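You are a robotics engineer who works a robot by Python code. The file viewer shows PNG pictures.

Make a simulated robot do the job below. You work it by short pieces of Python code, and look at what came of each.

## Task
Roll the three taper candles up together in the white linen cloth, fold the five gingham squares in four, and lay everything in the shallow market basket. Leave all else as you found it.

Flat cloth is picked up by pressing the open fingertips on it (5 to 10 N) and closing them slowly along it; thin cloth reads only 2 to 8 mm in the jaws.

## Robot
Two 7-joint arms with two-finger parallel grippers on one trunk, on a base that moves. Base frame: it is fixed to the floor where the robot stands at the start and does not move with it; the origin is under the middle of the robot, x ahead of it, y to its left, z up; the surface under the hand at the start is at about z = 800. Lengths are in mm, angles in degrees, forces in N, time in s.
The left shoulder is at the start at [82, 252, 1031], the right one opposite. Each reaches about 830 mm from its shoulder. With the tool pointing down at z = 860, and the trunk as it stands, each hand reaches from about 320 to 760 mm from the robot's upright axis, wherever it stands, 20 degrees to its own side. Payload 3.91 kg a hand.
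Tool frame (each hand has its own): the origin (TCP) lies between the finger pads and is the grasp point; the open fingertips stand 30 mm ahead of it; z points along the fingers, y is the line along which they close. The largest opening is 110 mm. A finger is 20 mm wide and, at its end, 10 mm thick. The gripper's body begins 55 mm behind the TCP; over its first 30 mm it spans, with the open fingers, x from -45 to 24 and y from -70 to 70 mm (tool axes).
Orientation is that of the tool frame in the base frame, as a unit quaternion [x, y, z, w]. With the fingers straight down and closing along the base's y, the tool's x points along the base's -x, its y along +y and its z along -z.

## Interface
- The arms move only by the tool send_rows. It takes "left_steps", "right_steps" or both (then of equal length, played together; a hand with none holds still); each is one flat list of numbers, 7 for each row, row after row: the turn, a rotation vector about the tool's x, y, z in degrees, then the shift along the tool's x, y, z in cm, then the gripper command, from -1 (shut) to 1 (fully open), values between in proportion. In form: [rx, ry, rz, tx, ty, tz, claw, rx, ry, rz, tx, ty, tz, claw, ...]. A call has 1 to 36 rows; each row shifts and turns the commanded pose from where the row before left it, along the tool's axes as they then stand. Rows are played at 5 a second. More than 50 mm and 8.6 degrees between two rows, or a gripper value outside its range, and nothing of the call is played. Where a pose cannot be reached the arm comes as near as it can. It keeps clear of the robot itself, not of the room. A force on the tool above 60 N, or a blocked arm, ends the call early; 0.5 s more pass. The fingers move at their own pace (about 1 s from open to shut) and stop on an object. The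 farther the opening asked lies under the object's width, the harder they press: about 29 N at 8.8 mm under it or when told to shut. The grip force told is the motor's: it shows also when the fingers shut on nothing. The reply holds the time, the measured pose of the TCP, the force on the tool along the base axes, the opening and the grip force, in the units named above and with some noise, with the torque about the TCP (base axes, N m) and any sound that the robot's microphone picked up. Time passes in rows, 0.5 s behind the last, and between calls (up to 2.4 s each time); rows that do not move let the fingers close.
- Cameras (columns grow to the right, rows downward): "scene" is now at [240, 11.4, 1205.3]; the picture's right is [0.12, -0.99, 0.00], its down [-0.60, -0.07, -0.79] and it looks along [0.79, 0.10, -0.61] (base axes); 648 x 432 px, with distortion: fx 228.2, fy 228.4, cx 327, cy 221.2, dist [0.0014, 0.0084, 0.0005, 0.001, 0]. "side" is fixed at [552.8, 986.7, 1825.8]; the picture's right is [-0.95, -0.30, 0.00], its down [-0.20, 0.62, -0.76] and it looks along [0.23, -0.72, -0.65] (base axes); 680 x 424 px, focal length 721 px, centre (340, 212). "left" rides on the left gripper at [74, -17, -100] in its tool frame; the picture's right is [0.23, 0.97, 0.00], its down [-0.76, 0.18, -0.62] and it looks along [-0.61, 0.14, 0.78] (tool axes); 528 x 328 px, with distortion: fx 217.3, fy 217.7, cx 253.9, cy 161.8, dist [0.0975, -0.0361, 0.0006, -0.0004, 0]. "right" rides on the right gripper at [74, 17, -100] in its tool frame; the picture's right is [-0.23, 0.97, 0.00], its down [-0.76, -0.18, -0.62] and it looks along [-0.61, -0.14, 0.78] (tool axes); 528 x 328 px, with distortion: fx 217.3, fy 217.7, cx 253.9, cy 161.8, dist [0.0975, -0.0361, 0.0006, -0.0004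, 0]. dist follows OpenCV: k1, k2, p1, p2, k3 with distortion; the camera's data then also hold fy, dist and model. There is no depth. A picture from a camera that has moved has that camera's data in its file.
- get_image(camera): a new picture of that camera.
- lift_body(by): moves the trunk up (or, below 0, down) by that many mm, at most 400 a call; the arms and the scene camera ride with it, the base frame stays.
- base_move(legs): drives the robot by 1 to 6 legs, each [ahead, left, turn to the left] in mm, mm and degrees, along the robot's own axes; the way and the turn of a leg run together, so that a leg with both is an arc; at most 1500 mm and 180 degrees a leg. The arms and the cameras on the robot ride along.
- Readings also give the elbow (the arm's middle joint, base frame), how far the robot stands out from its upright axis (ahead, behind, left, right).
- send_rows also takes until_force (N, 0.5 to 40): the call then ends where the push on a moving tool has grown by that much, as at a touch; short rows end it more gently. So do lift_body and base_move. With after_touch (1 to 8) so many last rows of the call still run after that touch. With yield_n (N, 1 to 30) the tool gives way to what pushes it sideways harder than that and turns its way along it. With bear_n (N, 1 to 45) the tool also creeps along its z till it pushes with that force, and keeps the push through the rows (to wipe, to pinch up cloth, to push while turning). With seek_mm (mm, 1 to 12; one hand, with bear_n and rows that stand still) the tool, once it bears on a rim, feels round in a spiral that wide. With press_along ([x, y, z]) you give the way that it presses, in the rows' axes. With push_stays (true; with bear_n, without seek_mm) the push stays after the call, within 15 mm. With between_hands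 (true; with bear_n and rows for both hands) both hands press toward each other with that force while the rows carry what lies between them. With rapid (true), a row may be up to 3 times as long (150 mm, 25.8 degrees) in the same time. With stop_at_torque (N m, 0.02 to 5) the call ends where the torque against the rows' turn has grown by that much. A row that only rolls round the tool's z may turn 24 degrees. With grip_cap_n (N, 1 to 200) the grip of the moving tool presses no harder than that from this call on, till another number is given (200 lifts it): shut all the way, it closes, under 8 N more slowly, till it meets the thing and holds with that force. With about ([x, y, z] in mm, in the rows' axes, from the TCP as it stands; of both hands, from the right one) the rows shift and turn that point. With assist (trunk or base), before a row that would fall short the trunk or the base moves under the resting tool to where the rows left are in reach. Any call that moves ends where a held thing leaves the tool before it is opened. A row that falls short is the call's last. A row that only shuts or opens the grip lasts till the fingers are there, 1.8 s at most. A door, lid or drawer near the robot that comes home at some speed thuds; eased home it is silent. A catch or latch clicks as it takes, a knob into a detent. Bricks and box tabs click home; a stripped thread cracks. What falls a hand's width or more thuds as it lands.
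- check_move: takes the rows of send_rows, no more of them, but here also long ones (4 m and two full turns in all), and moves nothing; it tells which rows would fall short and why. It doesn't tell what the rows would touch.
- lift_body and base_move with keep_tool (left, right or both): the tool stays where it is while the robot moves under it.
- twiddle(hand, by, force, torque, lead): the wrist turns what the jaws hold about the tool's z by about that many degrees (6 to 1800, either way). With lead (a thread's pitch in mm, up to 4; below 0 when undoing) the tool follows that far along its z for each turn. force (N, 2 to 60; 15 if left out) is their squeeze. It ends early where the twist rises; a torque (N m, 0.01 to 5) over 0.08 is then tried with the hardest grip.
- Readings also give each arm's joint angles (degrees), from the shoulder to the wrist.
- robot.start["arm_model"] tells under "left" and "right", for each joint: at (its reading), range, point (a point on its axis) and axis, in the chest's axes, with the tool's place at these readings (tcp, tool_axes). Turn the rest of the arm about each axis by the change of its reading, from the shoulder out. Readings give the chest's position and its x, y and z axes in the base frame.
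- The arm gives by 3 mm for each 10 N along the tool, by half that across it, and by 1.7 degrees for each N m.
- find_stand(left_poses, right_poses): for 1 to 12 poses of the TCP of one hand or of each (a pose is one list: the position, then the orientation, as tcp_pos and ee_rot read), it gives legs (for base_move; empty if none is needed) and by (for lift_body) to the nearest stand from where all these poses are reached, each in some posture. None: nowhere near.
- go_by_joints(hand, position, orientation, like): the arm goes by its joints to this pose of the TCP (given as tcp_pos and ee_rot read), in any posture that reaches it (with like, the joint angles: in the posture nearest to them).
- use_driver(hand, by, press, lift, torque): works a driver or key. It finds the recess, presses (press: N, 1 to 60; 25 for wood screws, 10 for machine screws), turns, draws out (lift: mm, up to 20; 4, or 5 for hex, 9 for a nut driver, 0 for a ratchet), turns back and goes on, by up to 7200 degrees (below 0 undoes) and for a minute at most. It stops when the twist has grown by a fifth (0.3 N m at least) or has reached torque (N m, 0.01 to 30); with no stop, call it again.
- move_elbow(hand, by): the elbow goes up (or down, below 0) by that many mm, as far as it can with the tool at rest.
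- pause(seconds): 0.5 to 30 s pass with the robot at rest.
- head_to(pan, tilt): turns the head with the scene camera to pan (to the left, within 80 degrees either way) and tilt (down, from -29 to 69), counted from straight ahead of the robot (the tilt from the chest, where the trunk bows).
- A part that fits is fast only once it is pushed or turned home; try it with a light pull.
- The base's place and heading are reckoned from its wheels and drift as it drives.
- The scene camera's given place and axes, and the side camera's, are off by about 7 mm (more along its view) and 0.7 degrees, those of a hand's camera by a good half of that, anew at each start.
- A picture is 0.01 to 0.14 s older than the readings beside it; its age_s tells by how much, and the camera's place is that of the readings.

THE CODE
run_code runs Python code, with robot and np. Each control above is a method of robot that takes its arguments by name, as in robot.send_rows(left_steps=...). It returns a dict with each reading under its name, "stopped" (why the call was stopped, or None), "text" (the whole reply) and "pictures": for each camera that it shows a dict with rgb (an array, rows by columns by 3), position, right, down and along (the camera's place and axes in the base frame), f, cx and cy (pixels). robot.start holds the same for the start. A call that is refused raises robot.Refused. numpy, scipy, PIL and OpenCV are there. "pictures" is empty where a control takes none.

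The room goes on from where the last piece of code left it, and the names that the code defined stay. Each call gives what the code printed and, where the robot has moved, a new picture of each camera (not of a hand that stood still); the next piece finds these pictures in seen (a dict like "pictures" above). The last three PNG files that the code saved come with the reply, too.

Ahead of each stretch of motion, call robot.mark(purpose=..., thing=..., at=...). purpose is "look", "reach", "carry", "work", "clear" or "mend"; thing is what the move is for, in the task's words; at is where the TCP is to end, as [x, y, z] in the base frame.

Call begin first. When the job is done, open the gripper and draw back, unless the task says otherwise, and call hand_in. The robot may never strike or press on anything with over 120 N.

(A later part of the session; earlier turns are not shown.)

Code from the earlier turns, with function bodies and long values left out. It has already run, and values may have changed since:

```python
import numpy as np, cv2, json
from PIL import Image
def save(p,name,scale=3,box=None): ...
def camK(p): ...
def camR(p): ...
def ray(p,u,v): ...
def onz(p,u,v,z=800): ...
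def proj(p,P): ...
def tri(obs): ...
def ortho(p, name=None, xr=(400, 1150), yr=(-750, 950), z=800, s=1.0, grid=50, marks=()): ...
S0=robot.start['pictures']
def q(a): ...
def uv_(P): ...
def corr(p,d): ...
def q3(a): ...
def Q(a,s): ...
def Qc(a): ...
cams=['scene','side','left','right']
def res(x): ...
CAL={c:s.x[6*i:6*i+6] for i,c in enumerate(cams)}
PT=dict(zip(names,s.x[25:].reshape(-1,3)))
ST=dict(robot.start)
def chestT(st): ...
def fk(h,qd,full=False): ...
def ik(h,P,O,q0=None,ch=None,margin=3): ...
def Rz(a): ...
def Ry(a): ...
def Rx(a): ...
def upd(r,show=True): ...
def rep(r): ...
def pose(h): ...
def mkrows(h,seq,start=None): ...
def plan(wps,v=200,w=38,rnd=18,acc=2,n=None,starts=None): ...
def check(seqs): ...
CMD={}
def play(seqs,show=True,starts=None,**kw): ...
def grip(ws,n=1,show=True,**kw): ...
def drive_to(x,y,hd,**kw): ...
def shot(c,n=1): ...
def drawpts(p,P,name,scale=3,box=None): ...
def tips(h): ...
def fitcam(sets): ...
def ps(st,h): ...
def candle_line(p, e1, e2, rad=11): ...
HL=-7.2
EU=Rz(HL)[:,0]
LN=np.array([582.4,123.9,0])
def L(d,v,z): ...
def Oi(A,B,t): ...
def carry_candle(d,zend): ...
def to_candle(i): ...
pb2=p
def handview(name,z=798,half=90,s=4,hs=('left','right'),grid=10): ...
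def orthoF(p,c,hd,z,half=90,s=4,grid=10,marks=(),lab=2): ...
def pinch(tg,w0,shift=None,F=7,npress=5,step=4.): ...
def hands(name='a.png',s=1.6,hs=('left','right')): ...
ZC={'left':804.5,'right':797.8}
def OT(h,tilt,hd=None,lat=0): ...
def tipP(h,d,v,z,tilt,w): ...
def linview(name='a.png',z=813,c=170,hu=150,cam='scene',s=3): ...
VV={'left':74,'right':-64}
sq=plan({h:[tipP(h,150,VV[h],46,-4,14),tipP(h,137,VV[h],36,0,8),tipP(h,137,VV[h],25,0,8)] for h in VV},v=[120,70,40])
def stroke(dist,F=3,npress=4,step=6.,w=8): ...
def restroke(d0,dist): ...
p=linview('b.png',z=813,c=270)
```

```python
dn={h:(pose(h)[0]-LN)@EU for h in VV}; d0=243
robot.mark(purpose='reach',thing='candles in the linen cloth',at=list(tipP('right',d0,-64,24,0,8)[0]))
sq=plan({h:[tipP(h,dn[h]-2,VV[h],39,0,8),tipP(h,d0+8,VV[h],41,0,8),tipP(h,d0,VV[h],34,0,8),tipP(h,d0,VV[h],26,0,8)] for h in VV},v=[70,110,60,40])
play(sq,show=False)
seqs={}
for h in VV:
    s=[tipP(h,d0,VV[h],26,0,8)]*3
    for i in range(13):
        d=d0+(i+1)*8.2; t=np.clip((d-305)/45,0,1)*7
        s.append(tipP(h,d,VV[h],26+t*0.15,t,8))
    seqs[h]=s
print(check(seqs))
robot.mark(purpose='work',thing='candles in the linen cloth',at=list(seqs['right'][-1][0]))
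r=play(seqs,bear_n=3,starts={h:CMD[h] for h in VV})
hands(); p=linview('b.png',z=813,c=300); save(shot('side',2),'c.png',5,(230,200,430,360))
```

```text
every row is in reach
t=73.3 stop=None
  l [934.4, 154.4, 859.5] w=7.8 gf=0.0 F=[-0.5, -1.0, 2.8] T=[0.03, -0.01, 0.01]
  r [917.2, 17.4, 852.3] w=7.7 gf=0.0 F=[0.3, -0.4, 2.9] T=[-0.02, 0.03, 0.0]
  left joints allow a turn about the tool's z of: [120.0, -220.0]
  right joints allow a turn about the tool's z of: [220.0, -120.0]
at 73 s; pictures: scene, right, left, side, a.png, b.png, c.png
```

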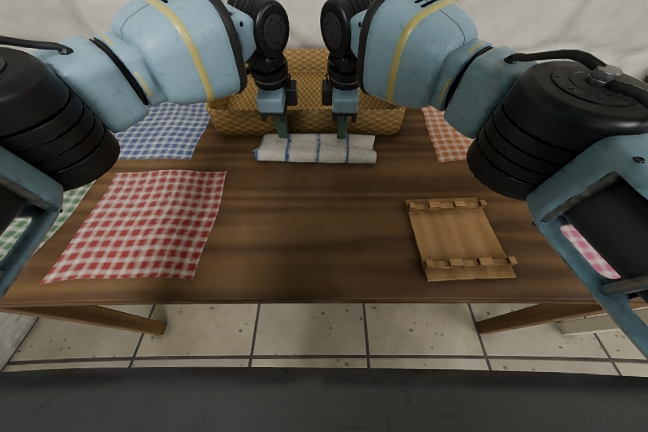

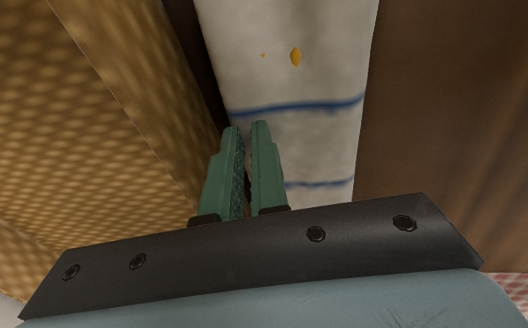

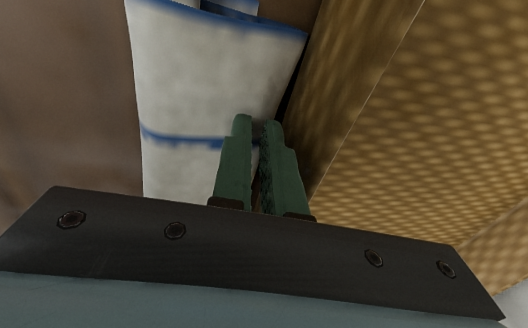

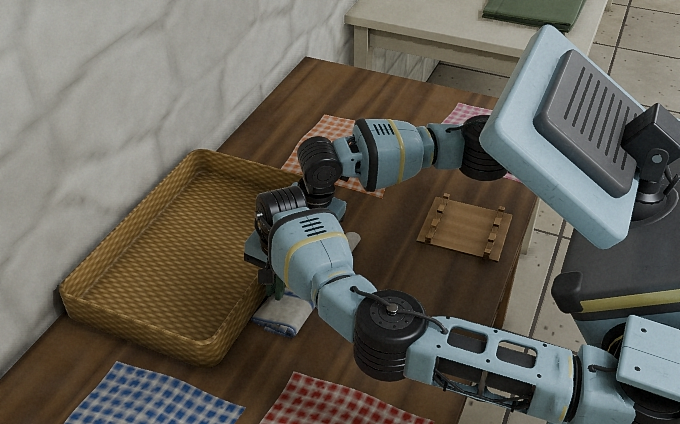

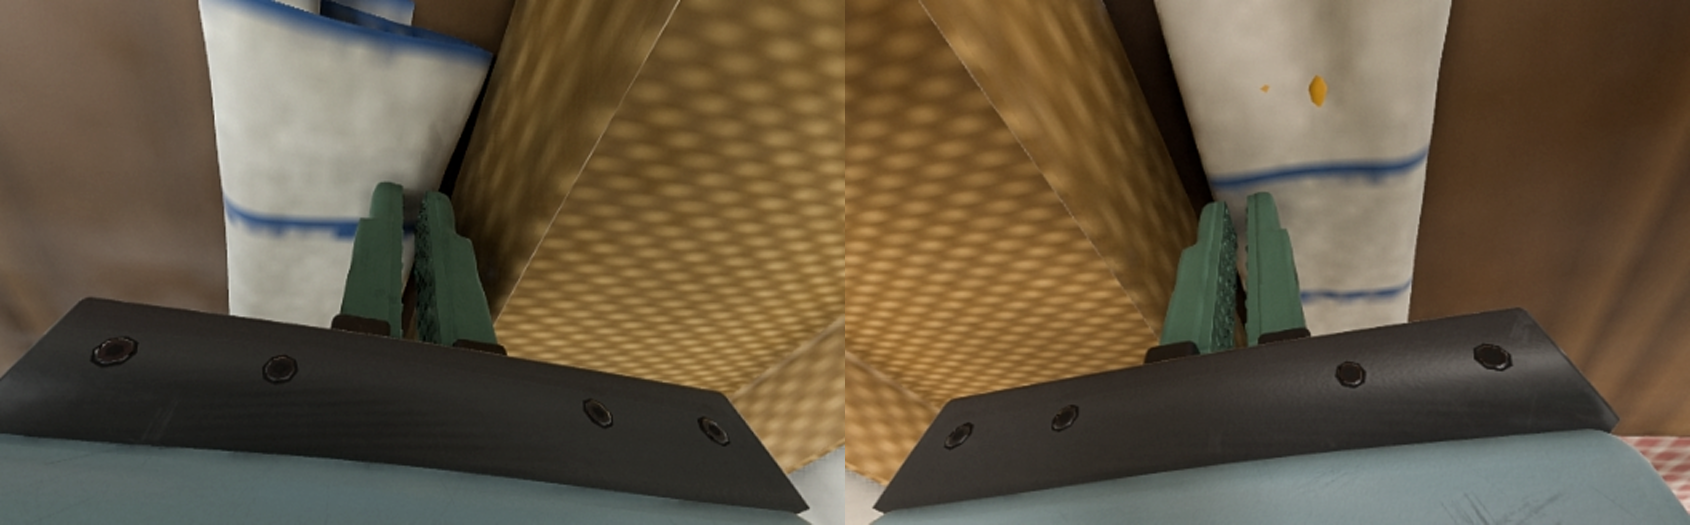

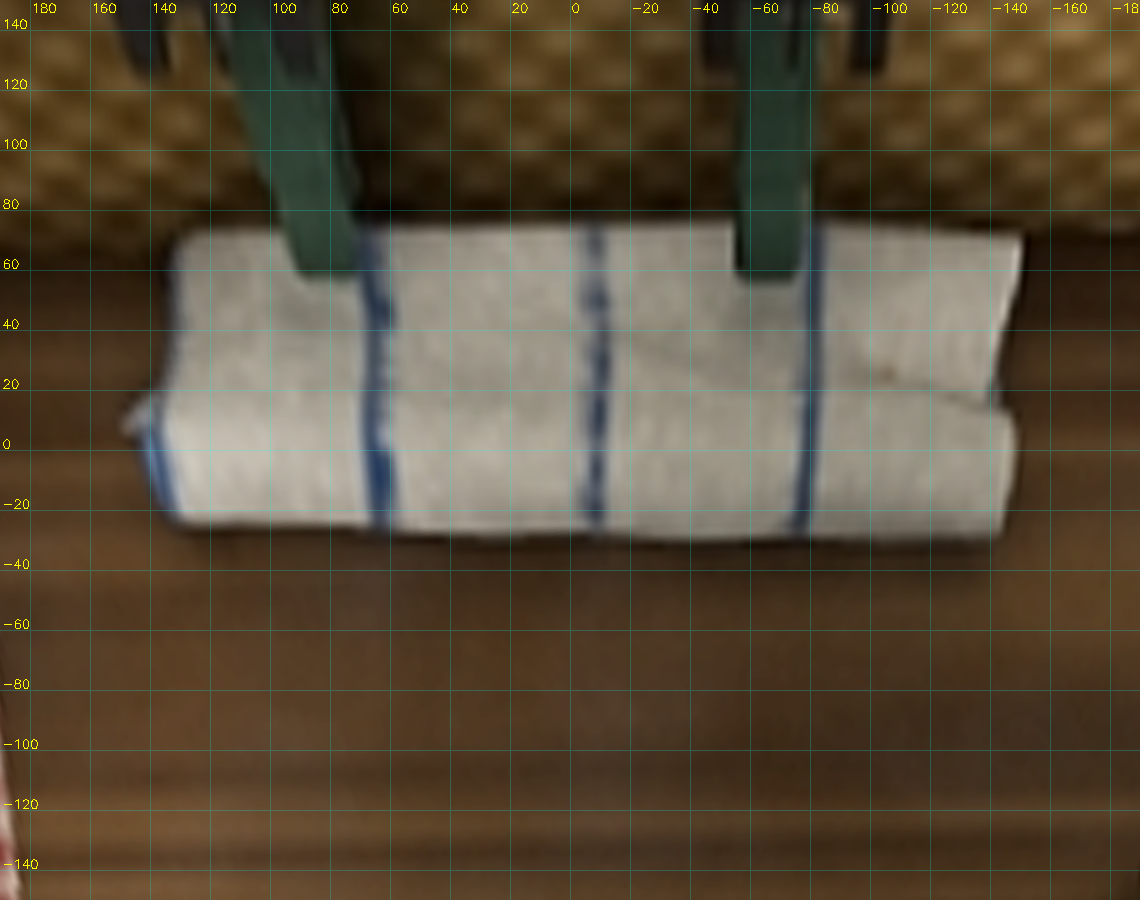

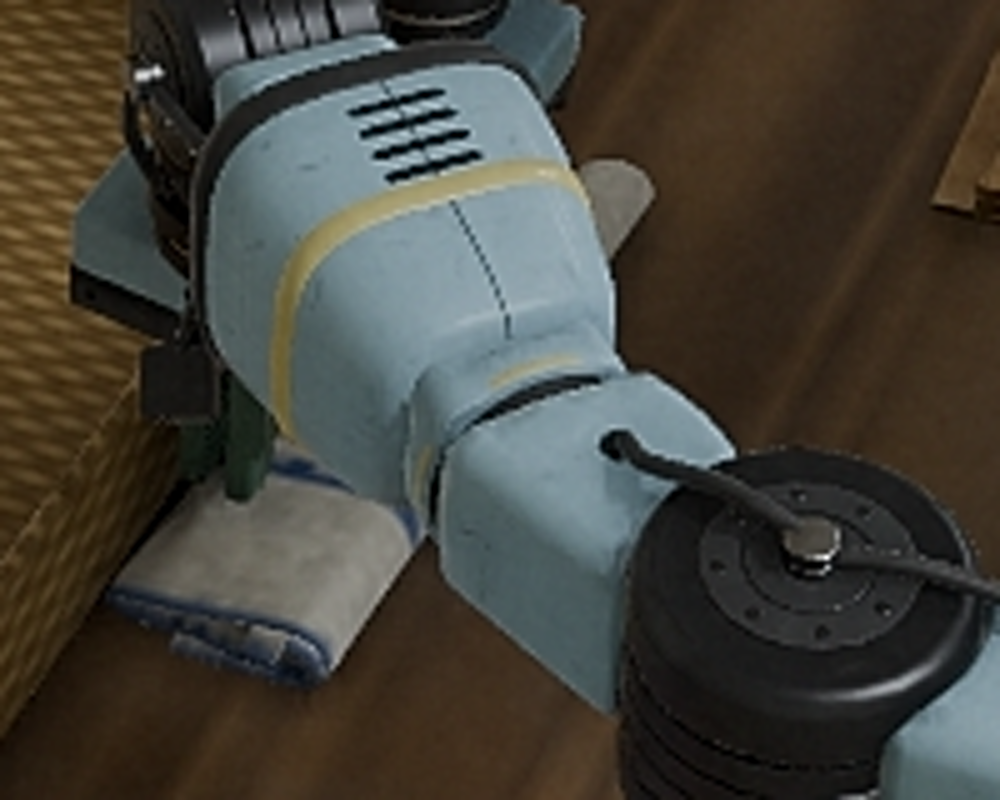

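```python
HT=-6.2; TU=Rz(HT)[:,0]; TV=Rz(HT)[:,1]
def W(u,v,z=0): return TU*u+TV*v+np.array([0,0,z])
def toUV(P): return np.array([P[0]*TU[0]+P[1]*TU[1],P[0]*TV[0]+P[1]*TV[1]])
print('base uv',toUV(ST['robot x, y, heading']))
bu,bv=toUV(ST['robot x, y, heading'])
def tipW(h,u,v,z,tilt,w,hd=None,lat=0):
    O=OT(h,tilt,HT if hd is None else hd,lat); return (W(u,v,ZC[h]+z)-O[:,2]*30,O,w)
SG={'left':1,'right':-1}
robot.mark(purpose='clear',thing='rolled linen cloth',at=list(tipW('right',bu+362,bv-80,62,0,32)[0]))
wp={h:[tipP(h,344,VV[h],52,6,8),tipP(h,290,VV[h],72,3,14),tipW(h,bu+362,bv+80*SG[h],62,0,32)] for h in VV}
sq=plan(wp,v=[100,180,220]); print(check(sq)); r=play(sq)
S3={c:shot(c,3) for c in cams}
Image.fromarray(orthoF(S3['scene'],L(320,0,0),HL,813,(100,200),3,20,lab=1)).save('a.png')
save(S3['side'],'b.png',5,(230,200,430,360)); hands('c.png')
```

```text
base uv [220.48417062 147.27355671]
every row is in reach
t=75.9 stop=None
  l [603.6, 162.1, 895.5] w=30.7 gf=0.1 F=[0.0, 0.0, -0.2] T=[0.01, 0.0, -0.01]
  r [586.4, 4.0, 887.0] w=32.3 gf=0.0 F=[-0.3, 0.3, -0.1] T=[-0.03, -0.04, 0.0]
  left joints allow a turn about the tool's z of: [180.0, -160.0]
  right joints allow a turn about the tool's z of: [160.0, -180.0]
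at 76 s; pictures: scene, right, left, side, a.png, b.png, c.png
```

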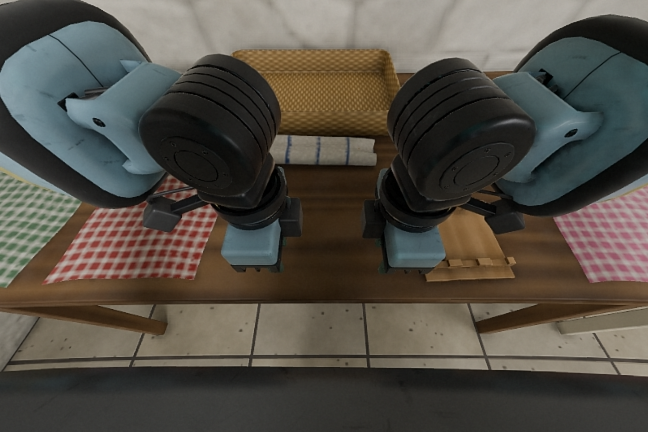

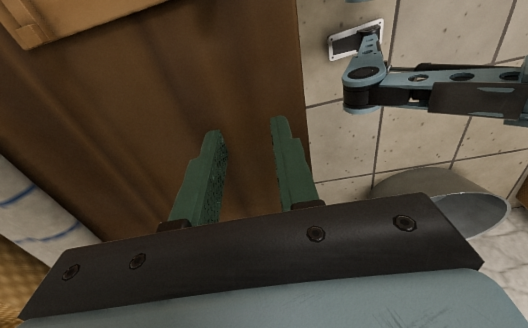

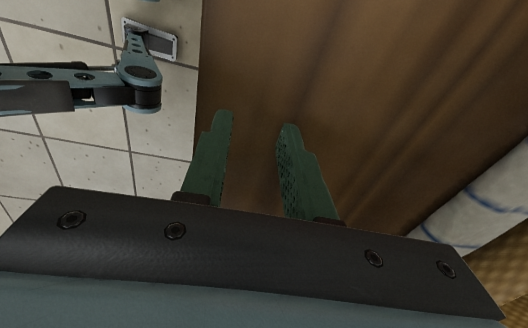

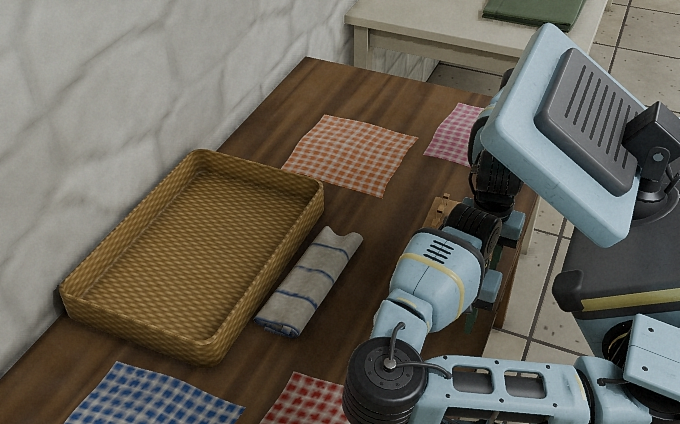

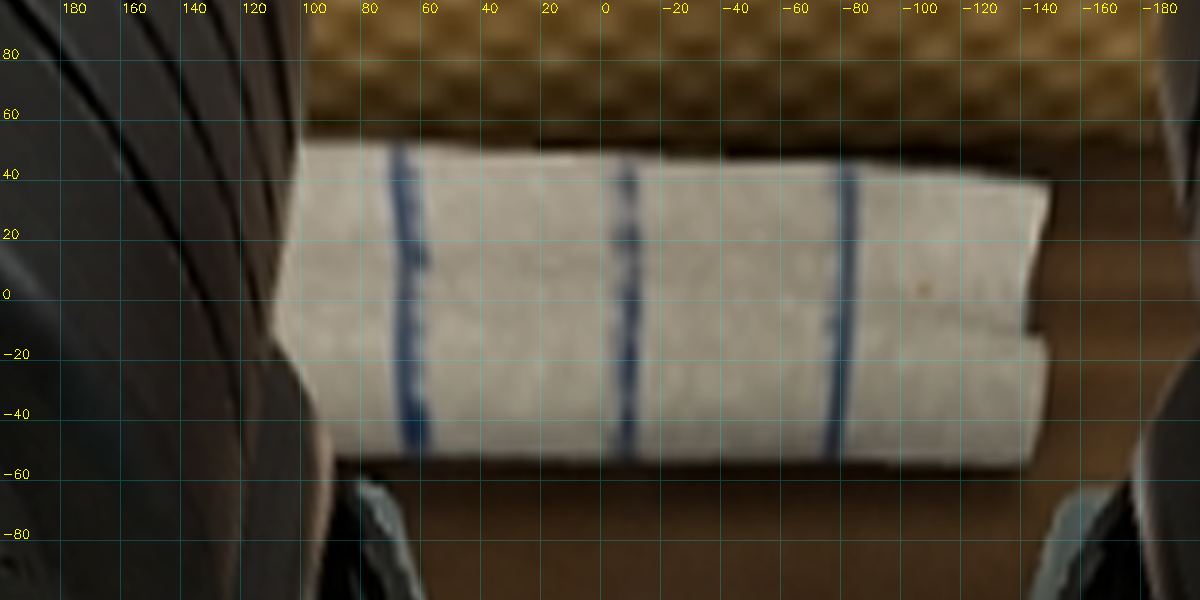

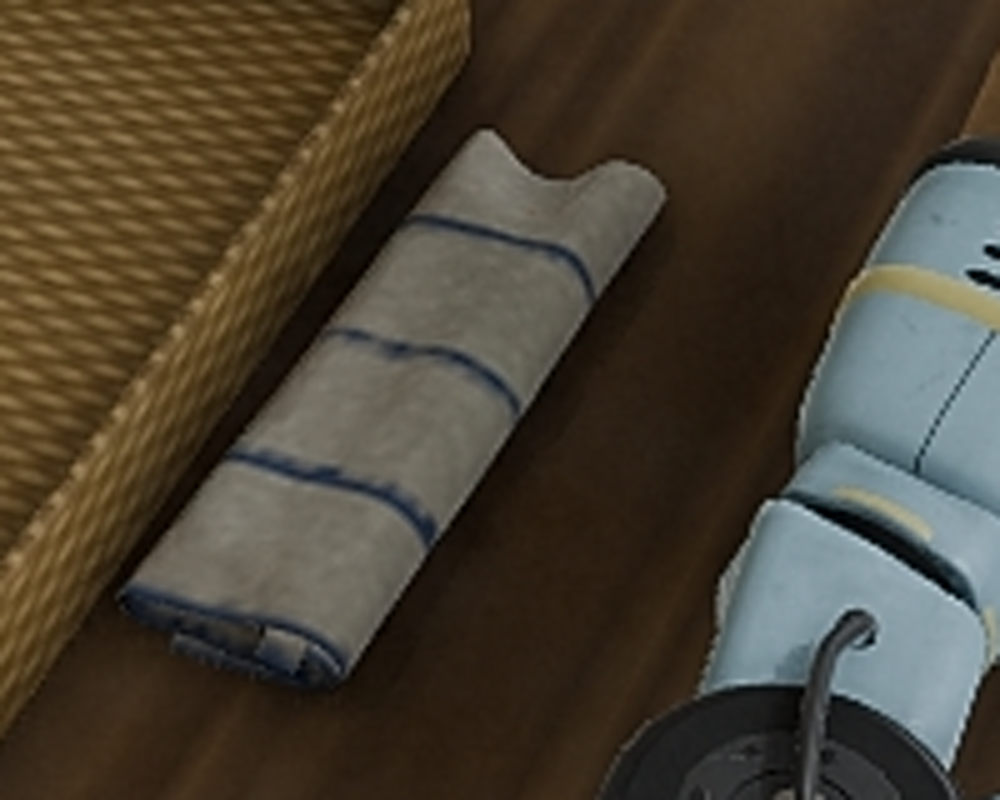

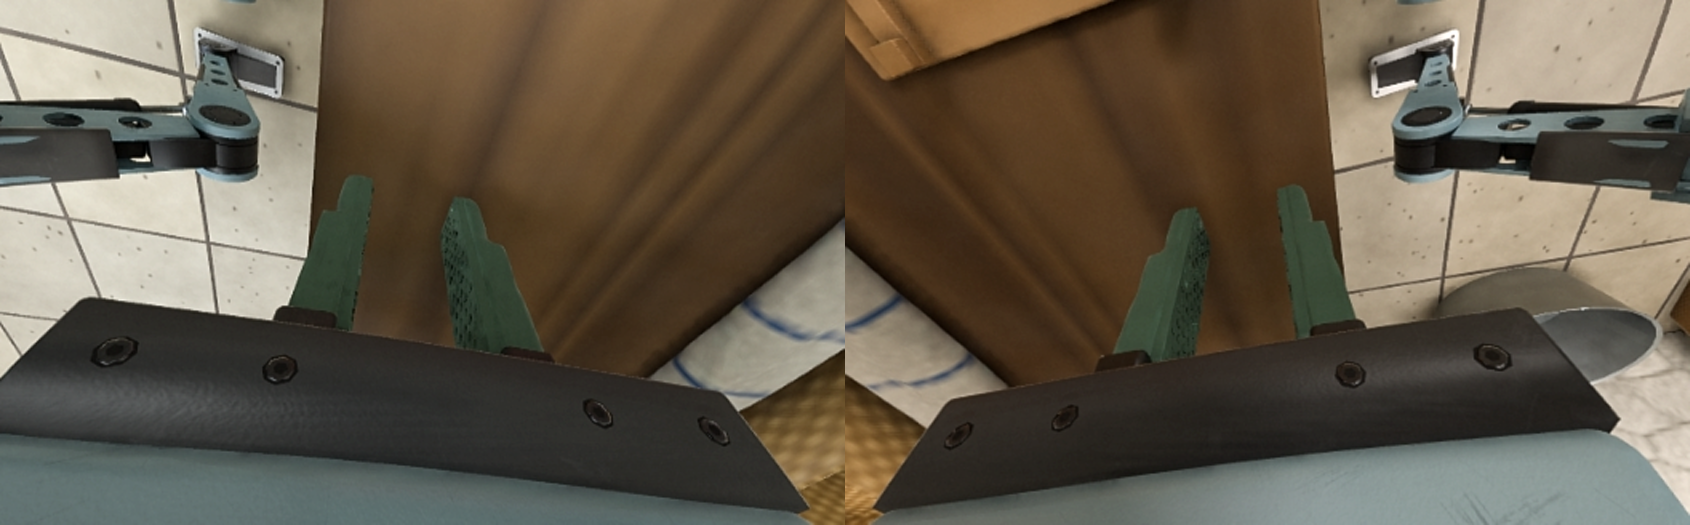

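```python
pr,pl=S3['right'],S3['left']
def rel(P): return (toUV(P)-[bu,bv]).round(), round(P[2])
for n,px in [('foot toe',(329,38)),('foot toe2',(332,60)),('heel',(383,19)),('heel2',(382,43))]: print('R cam',n,rel(onz(pr,*px,z=5)))
for n,px in [('toe',(178,37)),('toe2',(176,61)),('heel',(123,18))]: print('L cam',n,rel(onz(pl,*px,z=5)))
for z in (300,350,400,450,500): print(z,'knee',rel(onz(pr,364,73,z)),rel(onz(pr,343,85,z)),rel(onz(pl,142,72,z)),rel(onz(pl,162,85,z)))
for z in (500,550,600,650,700): print(z,'thigh',rel(onz(pr,520,88,z)))
for px in [(371,190),(380,175),(400,168),(430,167)]: print('bin bottom',toUV(onz(pr,*px,z=0)).round())
for z in (300,400,500,600):
    print(z,'bin rim',[toUV(onz(pr,*px,z=z)).round() for px in [(440,198),(470,194),(510,207),(490,228),(462,240)]])
pb_=corr(pb2['raw'],CAL['right'])
save(pr,'a.png',5,(320,0,528,260))
```

```text
R cam foot toe (array([97., 75.]), 5)
R cam foot toe2 (array([ 86., 157.]), 5)
R cam heel (array([-92.,  64.]), 5)
R cam heel2 (array([-99., 145.]), 5)
L cam toe (array([102., -73.]), 5)
L cam toe2 (array([  94., -161.]), 5)
L cam heel (array([-90., -61.]), 5)
300 knee (array([ 73., 123.]), 300) (array([131., 144.]), 300) (array([  73., -124.]), 300) (array([ 127., -149.]), 300)
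350 knee (array([ 93., 103.]), 350) (array([146., 122.]), 350) (array([  93., -104.]), 350) (array([ 143., -127.]), 350)
400 knee (array([112.,  83.]), 400) (array([162., 100.]), 400) (array([112., -84.]), 400) (array([ 159., -106.]), 400)
450 knee (array([132.,  62.]), 450) (array([177.,  78.]), 450) (array([132., -64.]), 450) (array([175., -84.]), 450)
500 knee (array([151.,  42.]), 500) (array([192.,  56.]), 500) (array([152., -45.]), 500) (array([190., -62.]), 500)
500 thigh (array([-165.,  156.]), 500)
550 thigh (array([-113.,  124.]), 550)
600 thigh (array([-60.,  92.]), 600)
650 thigh (array([-8., 59.]), 650)
700 thigh (array([44., 27.]), 700)
bin bottom [  86. 1141.]
bin bottom [  46. 1021.]
bin bottom [-54. 990.]
bin bottom [-208. 1019.]
300 bin rim [array([-53., 905.]), array([-164.,  904.]), array([-358., 1034.]), array([-332., 1187.]), array([-236., 1272.])]
400 bin rim [array([ 37., 771.]), array([-58., 771.]), array([-223.,  882.]), array([-201., 1012.]), array([-119., 1084.])]
500 bin rim [array([127., 637.]), array([ 48., 637.]), array([-89., 729.]), array([-70., 837.]), array([ -2., 897.])]
600 bin rim [array([217., 504.]), array([155., 503.]), array([ 46., 576.]), array([ 61., 662.]), array([114., 709.])]
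at 76 s; pictures: a.png
```

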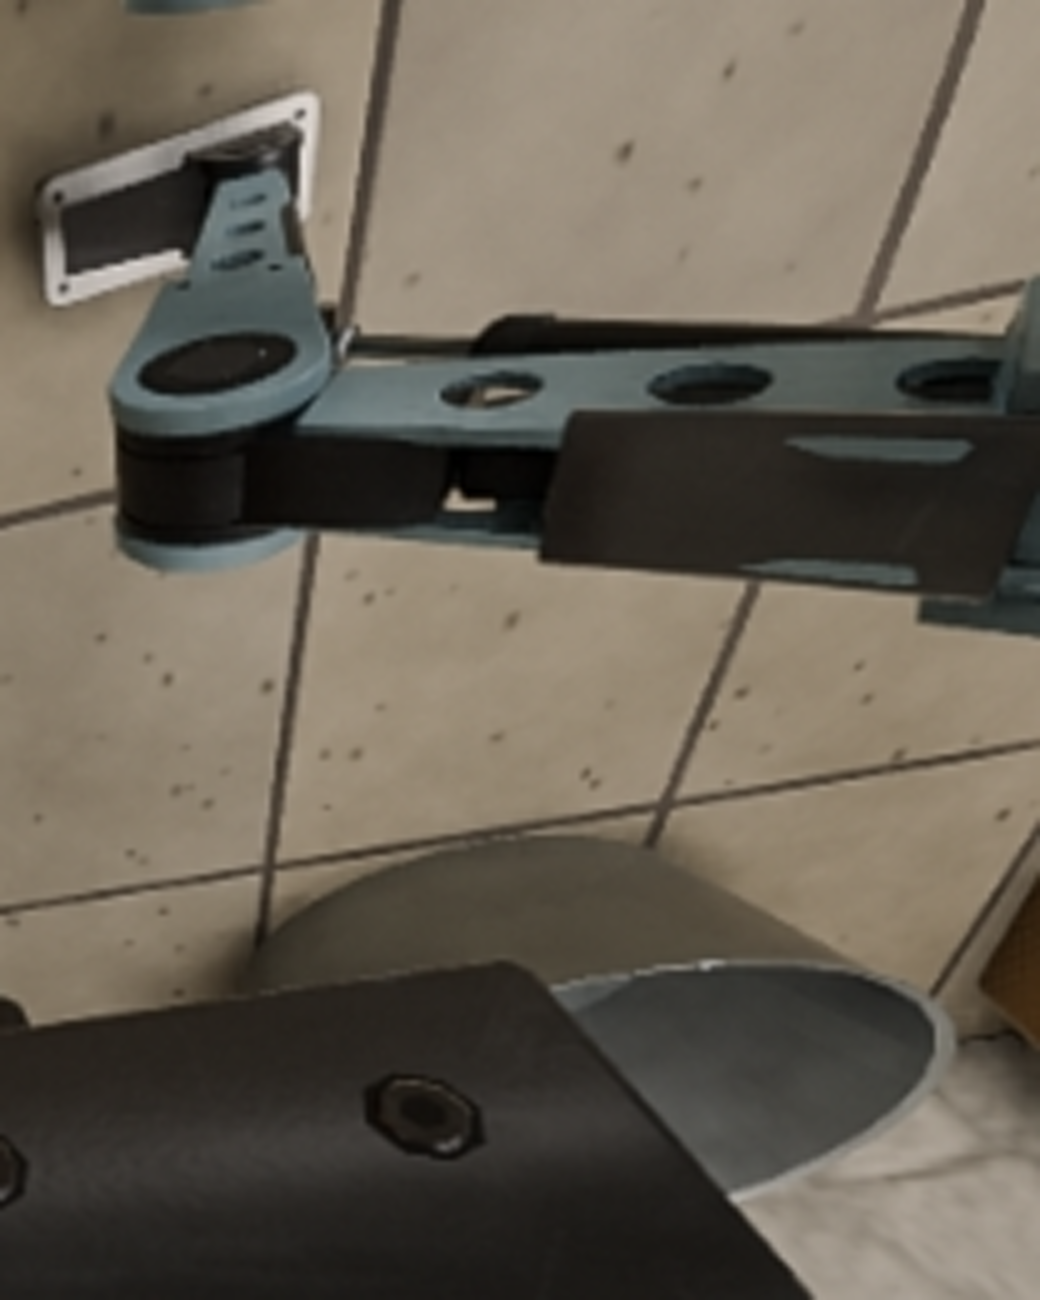

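```python
robot.mark(purpose='reach',thing='pink gingham square',at=list(W(590,-500,829)))
T=W(226,-408)
r=drive_to(T[0],T[1],-8.0)
def sqview(c,hd,name='a.png',half=170,s=2.4,cams_=('left','scene','right'),z=None,grid=20):
    zs=z or {'left':804,'right':798,'scene':803,'side':803}
    ps_={k:shot(k,3) for k in cams_}
    Image.fromarray(np.hstack([orthoF(ps_[k],c,hd,zs[k],half,s,grid,lab=2) for k in cams_])).save(name); return ps_
cP=(PT['pkNL']+PT['pkFR'])/2; print(cP)
ps_=sqview(cP,-9,half=170,s=2.2,cams_=('left','right'))
ps2=sqview(cP,-9,'b.png',half=170,s=2.2,cams_=('scene','side'))
Image.fromarray(orthoF(corr(S0['side'],CAL['side']),cP,-9,803.8,170,3,20,lab=1)).save('c.png')
```

```text
t=81.2 stop=None
  l [547.1, -407.0, 895.2] w=30.7 gf=0.0 F=[-0.3, -0.3, -0.7] T=[0.04, -0.04, 0.01]
  r [525.4, -564.0, 886.6] w=32.3 gf=0.0 F=[0.2, 0.0, 0.4] T=[0.0, 0.03, 0.0]
[174.3, -432.9, -8.0] [450.0, 320.0, 450.0, 450.0]
[ 635.98688938 -495.71523481  803.83559048]
at 81 s; pictures: scene, right, left, side, a.png, b.png, c.png
```

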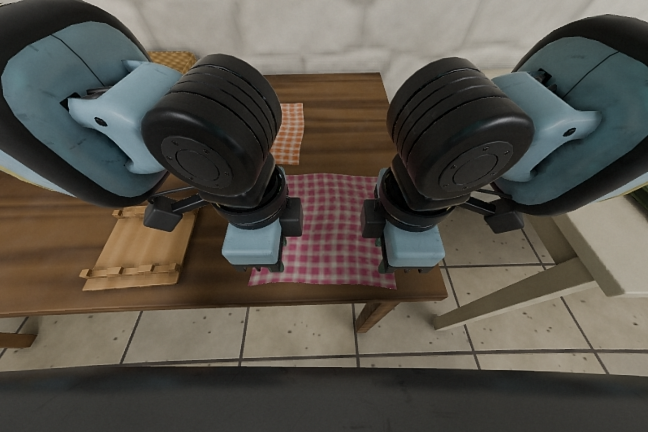

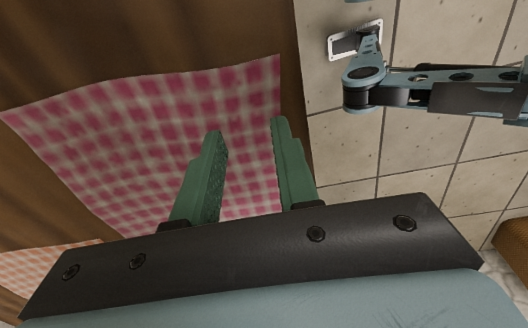

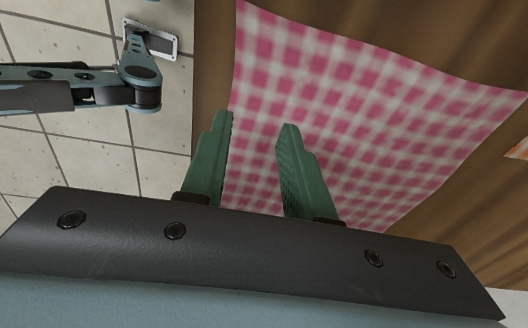

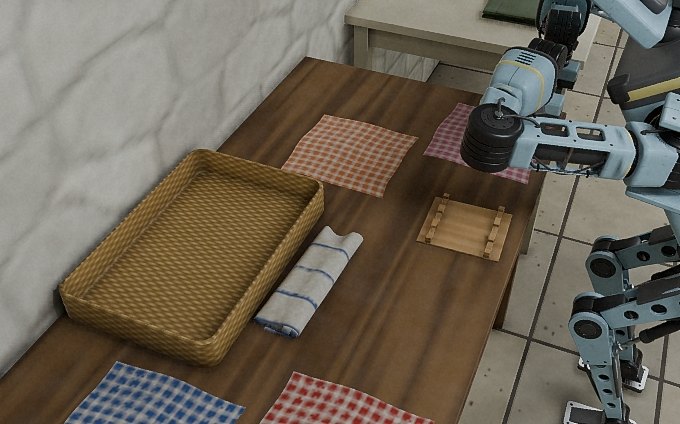

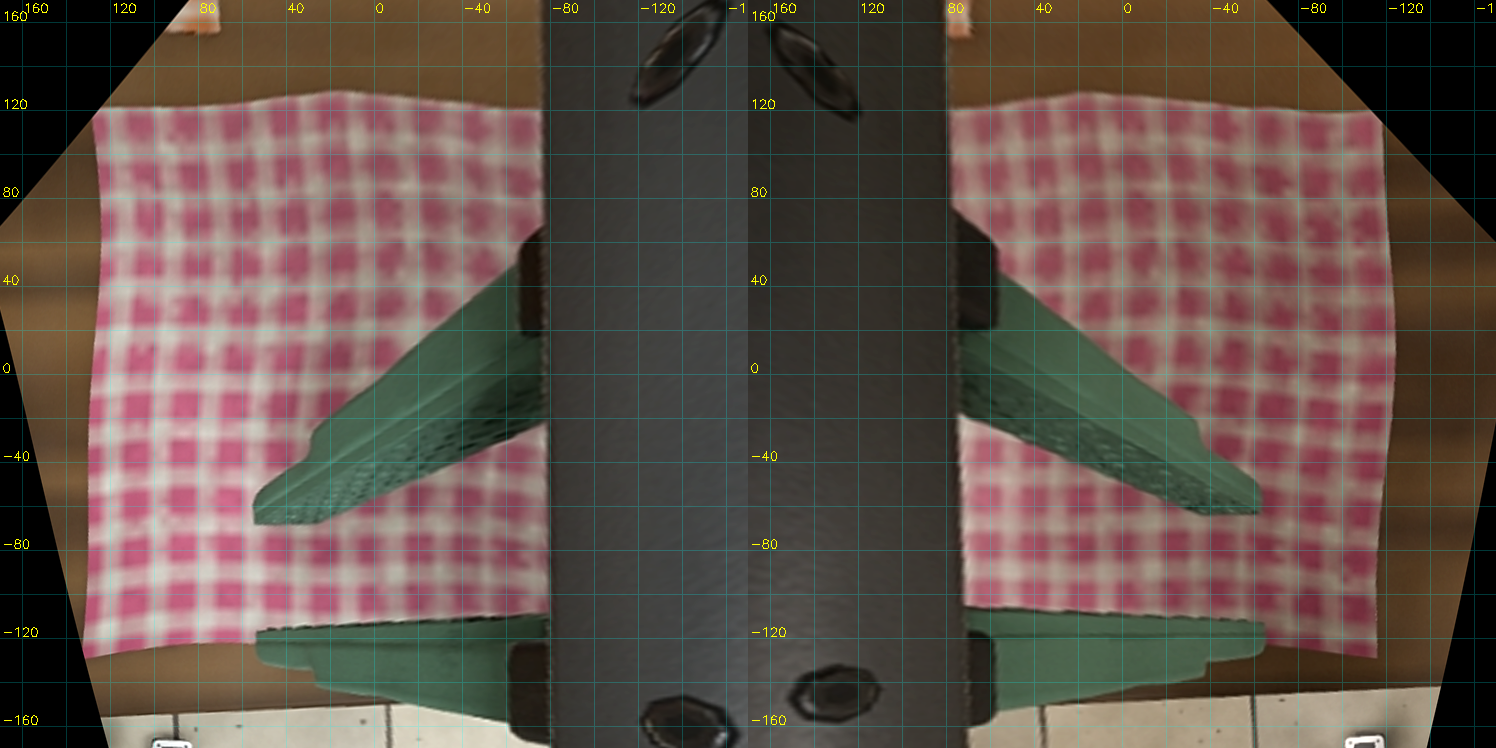

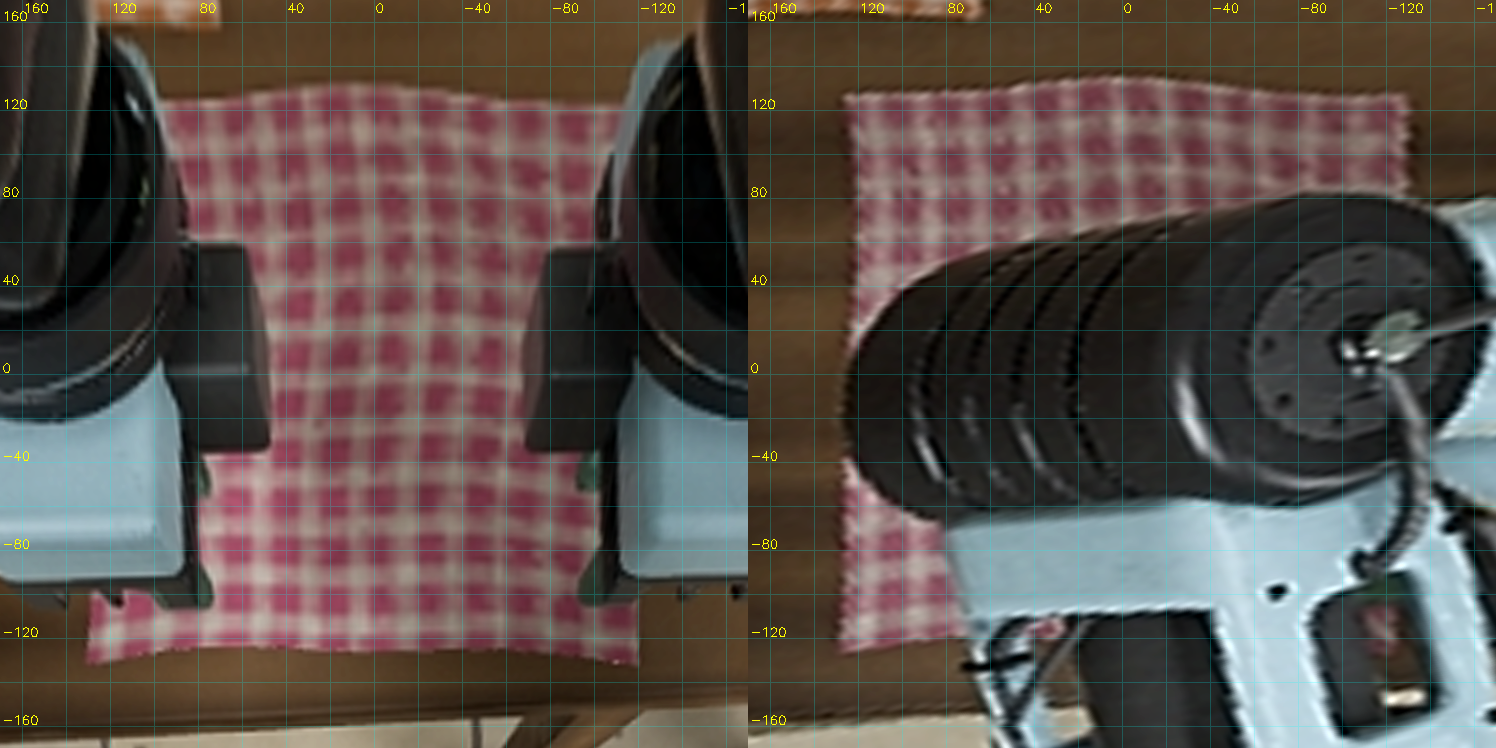

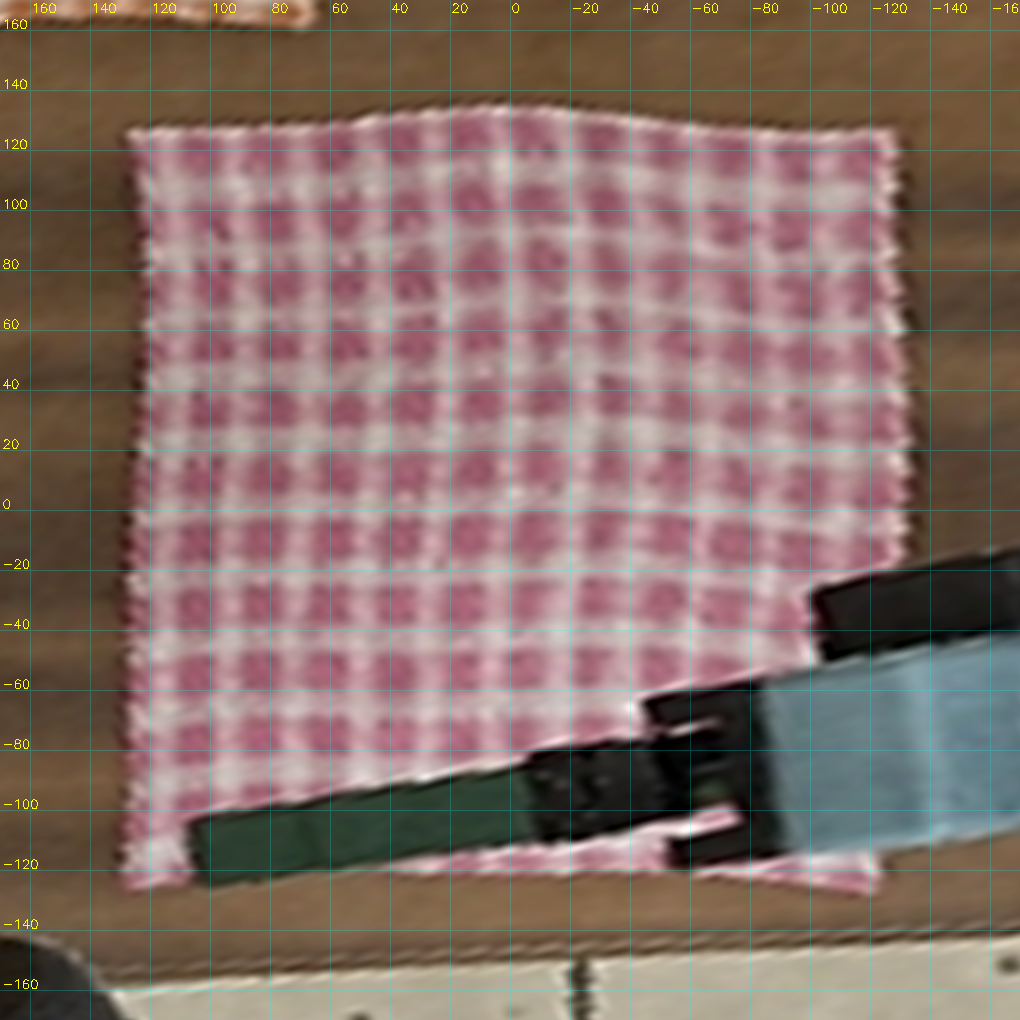

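```python
class Fr:
    def __init__(s,c,hd): s.c=np.array([c[0],c[1],0.]); s.hd=hd; s.eu=Rz(hd)[:,0]; s.ev=Rz(hd)[:,1]
    def P(s,a,b,z=0): return s.c+s.eu*a+s.ev*b+np.array([0,0,z])
    def tip(s,h,a,b,z,tilt,w):
        O=OT(h,tilt,s.hd); return (s.P(a,b,ZC[h]+z)-O[:,2]*30,O,w)
    def loc(s,P): d=np.array(P,float)-s.c; return np.array([d@s.eu,d@s.ev,d[2]])
HS=('left','right')
def pinch_edge(F,e0,vv,dr,thing,w0=32,ov=7):
    """e0:{hand: edge coordinate}; dr=+1 fold away from the robot"""
    a={h:e0[h]+dr*(ov+w0/2) for h in HS}
    robot.mark(purpose='reach',thing=thing,at=list(F.tip('right',a['right'],vv['right'],0,0,w0)[0]))
    play(plan({h:[F.tip(h,a[h],vv[h],22,0,w0),F.tip(h,a[h],vv[h],3,0,w0)] for h in HS},v=[150,60]),show=False)
    r=pinch({h:CMD[h] for h in HS},w0,shift={h:F.eu*dr*(w0/2-2) for h in HS})
    for h in HS: ZC[h]=pose(h)[0][2]-30
    return r
def carry_edge(F,e1,vv,dr,thing,s=39,tl=30):
    wp={}
    for h in HS:
        a0=F.loc(pose(h)[0])[0]; a1=e1[h]-dr*s; m=(a0+a1)/2
        pts=[(a0+dr*2,10,0),(a0+dr*18,36,0),(a0+dr*48,60,.17),(m+dr*5,68,.4),(a1-dr*40,52,.67),(a1-dr*14,26,.9),(a1,8,1)]
        wp[h]=[F.tip(h,a,vv[h],z,-dr*t*tl,0) for a,z,t in pts]
    robot.mark(purpose='work',thing=thing,at=list(wp['right'][-1][0]))
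    sq=plan(wp,v=[45,90,110,110,110,80,50]); c=check(sq)
    if 'every row' not in c: print(c); return None
    return play(sq)
FP=Fr(cP,-9); vv={'left':86,'right':-74}
r=pinch_edge(FP,{'left':-123,'right':-123},vv,1,'pink gingham square'); hands()
if all(1<ST[h+'_gripper_width']<8 for h in HS):
    r=carry_edge(FP,{'left':120,'right':119},vv,1,'pink gingham square'); hands('b.png')
    sqview(cP,-9,'c.png',half=170,s=2.2,cams_=('scene','side'))
```

```text
t=85.7 stop=None
  l [563.1, -397.3, 834.6] w=2.2 gf=5.5 F=[-1.9, -0.6, 6.9] T=[0.08, 0.06, 0.01]
  r [539.3, -554.7, 827.9] w=3.0 gf=4.9 F=[-1.9, 0.5, 7.2] T=[-0.06, 0.05, -0.01]
  left_mean force: [-1.98, -0.72, 6.68]
  right_mean force: [-1.86, 0.33, 7.32]
  left joints allow a turn about the tool's z of: [170.0, -170.0]
  right joints allow a turn about the tool's z of: [160.0, -180.0]
t=89.2 stop=None
  l [745.7, -425.2, 837.5] w=2.1 gf=5.8 F=[-1.2, -2.8, 3.7] T=[-0.07, 0.01, 0.03]
  r [718.2, -584.0, 829.7] w=1.9 gf=28.8 F=[0.9, 3.2, 0.4] T=[0.06, -0.03, -0.03]
  left joints allow a turn about the tool's z of: [130.0, -220.0]
  right joints allow a turn about the tool's z of: [220.0, -130.0]
at 89 s; pictures: scene, right, left, side, a.png, b.png, c.png
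```

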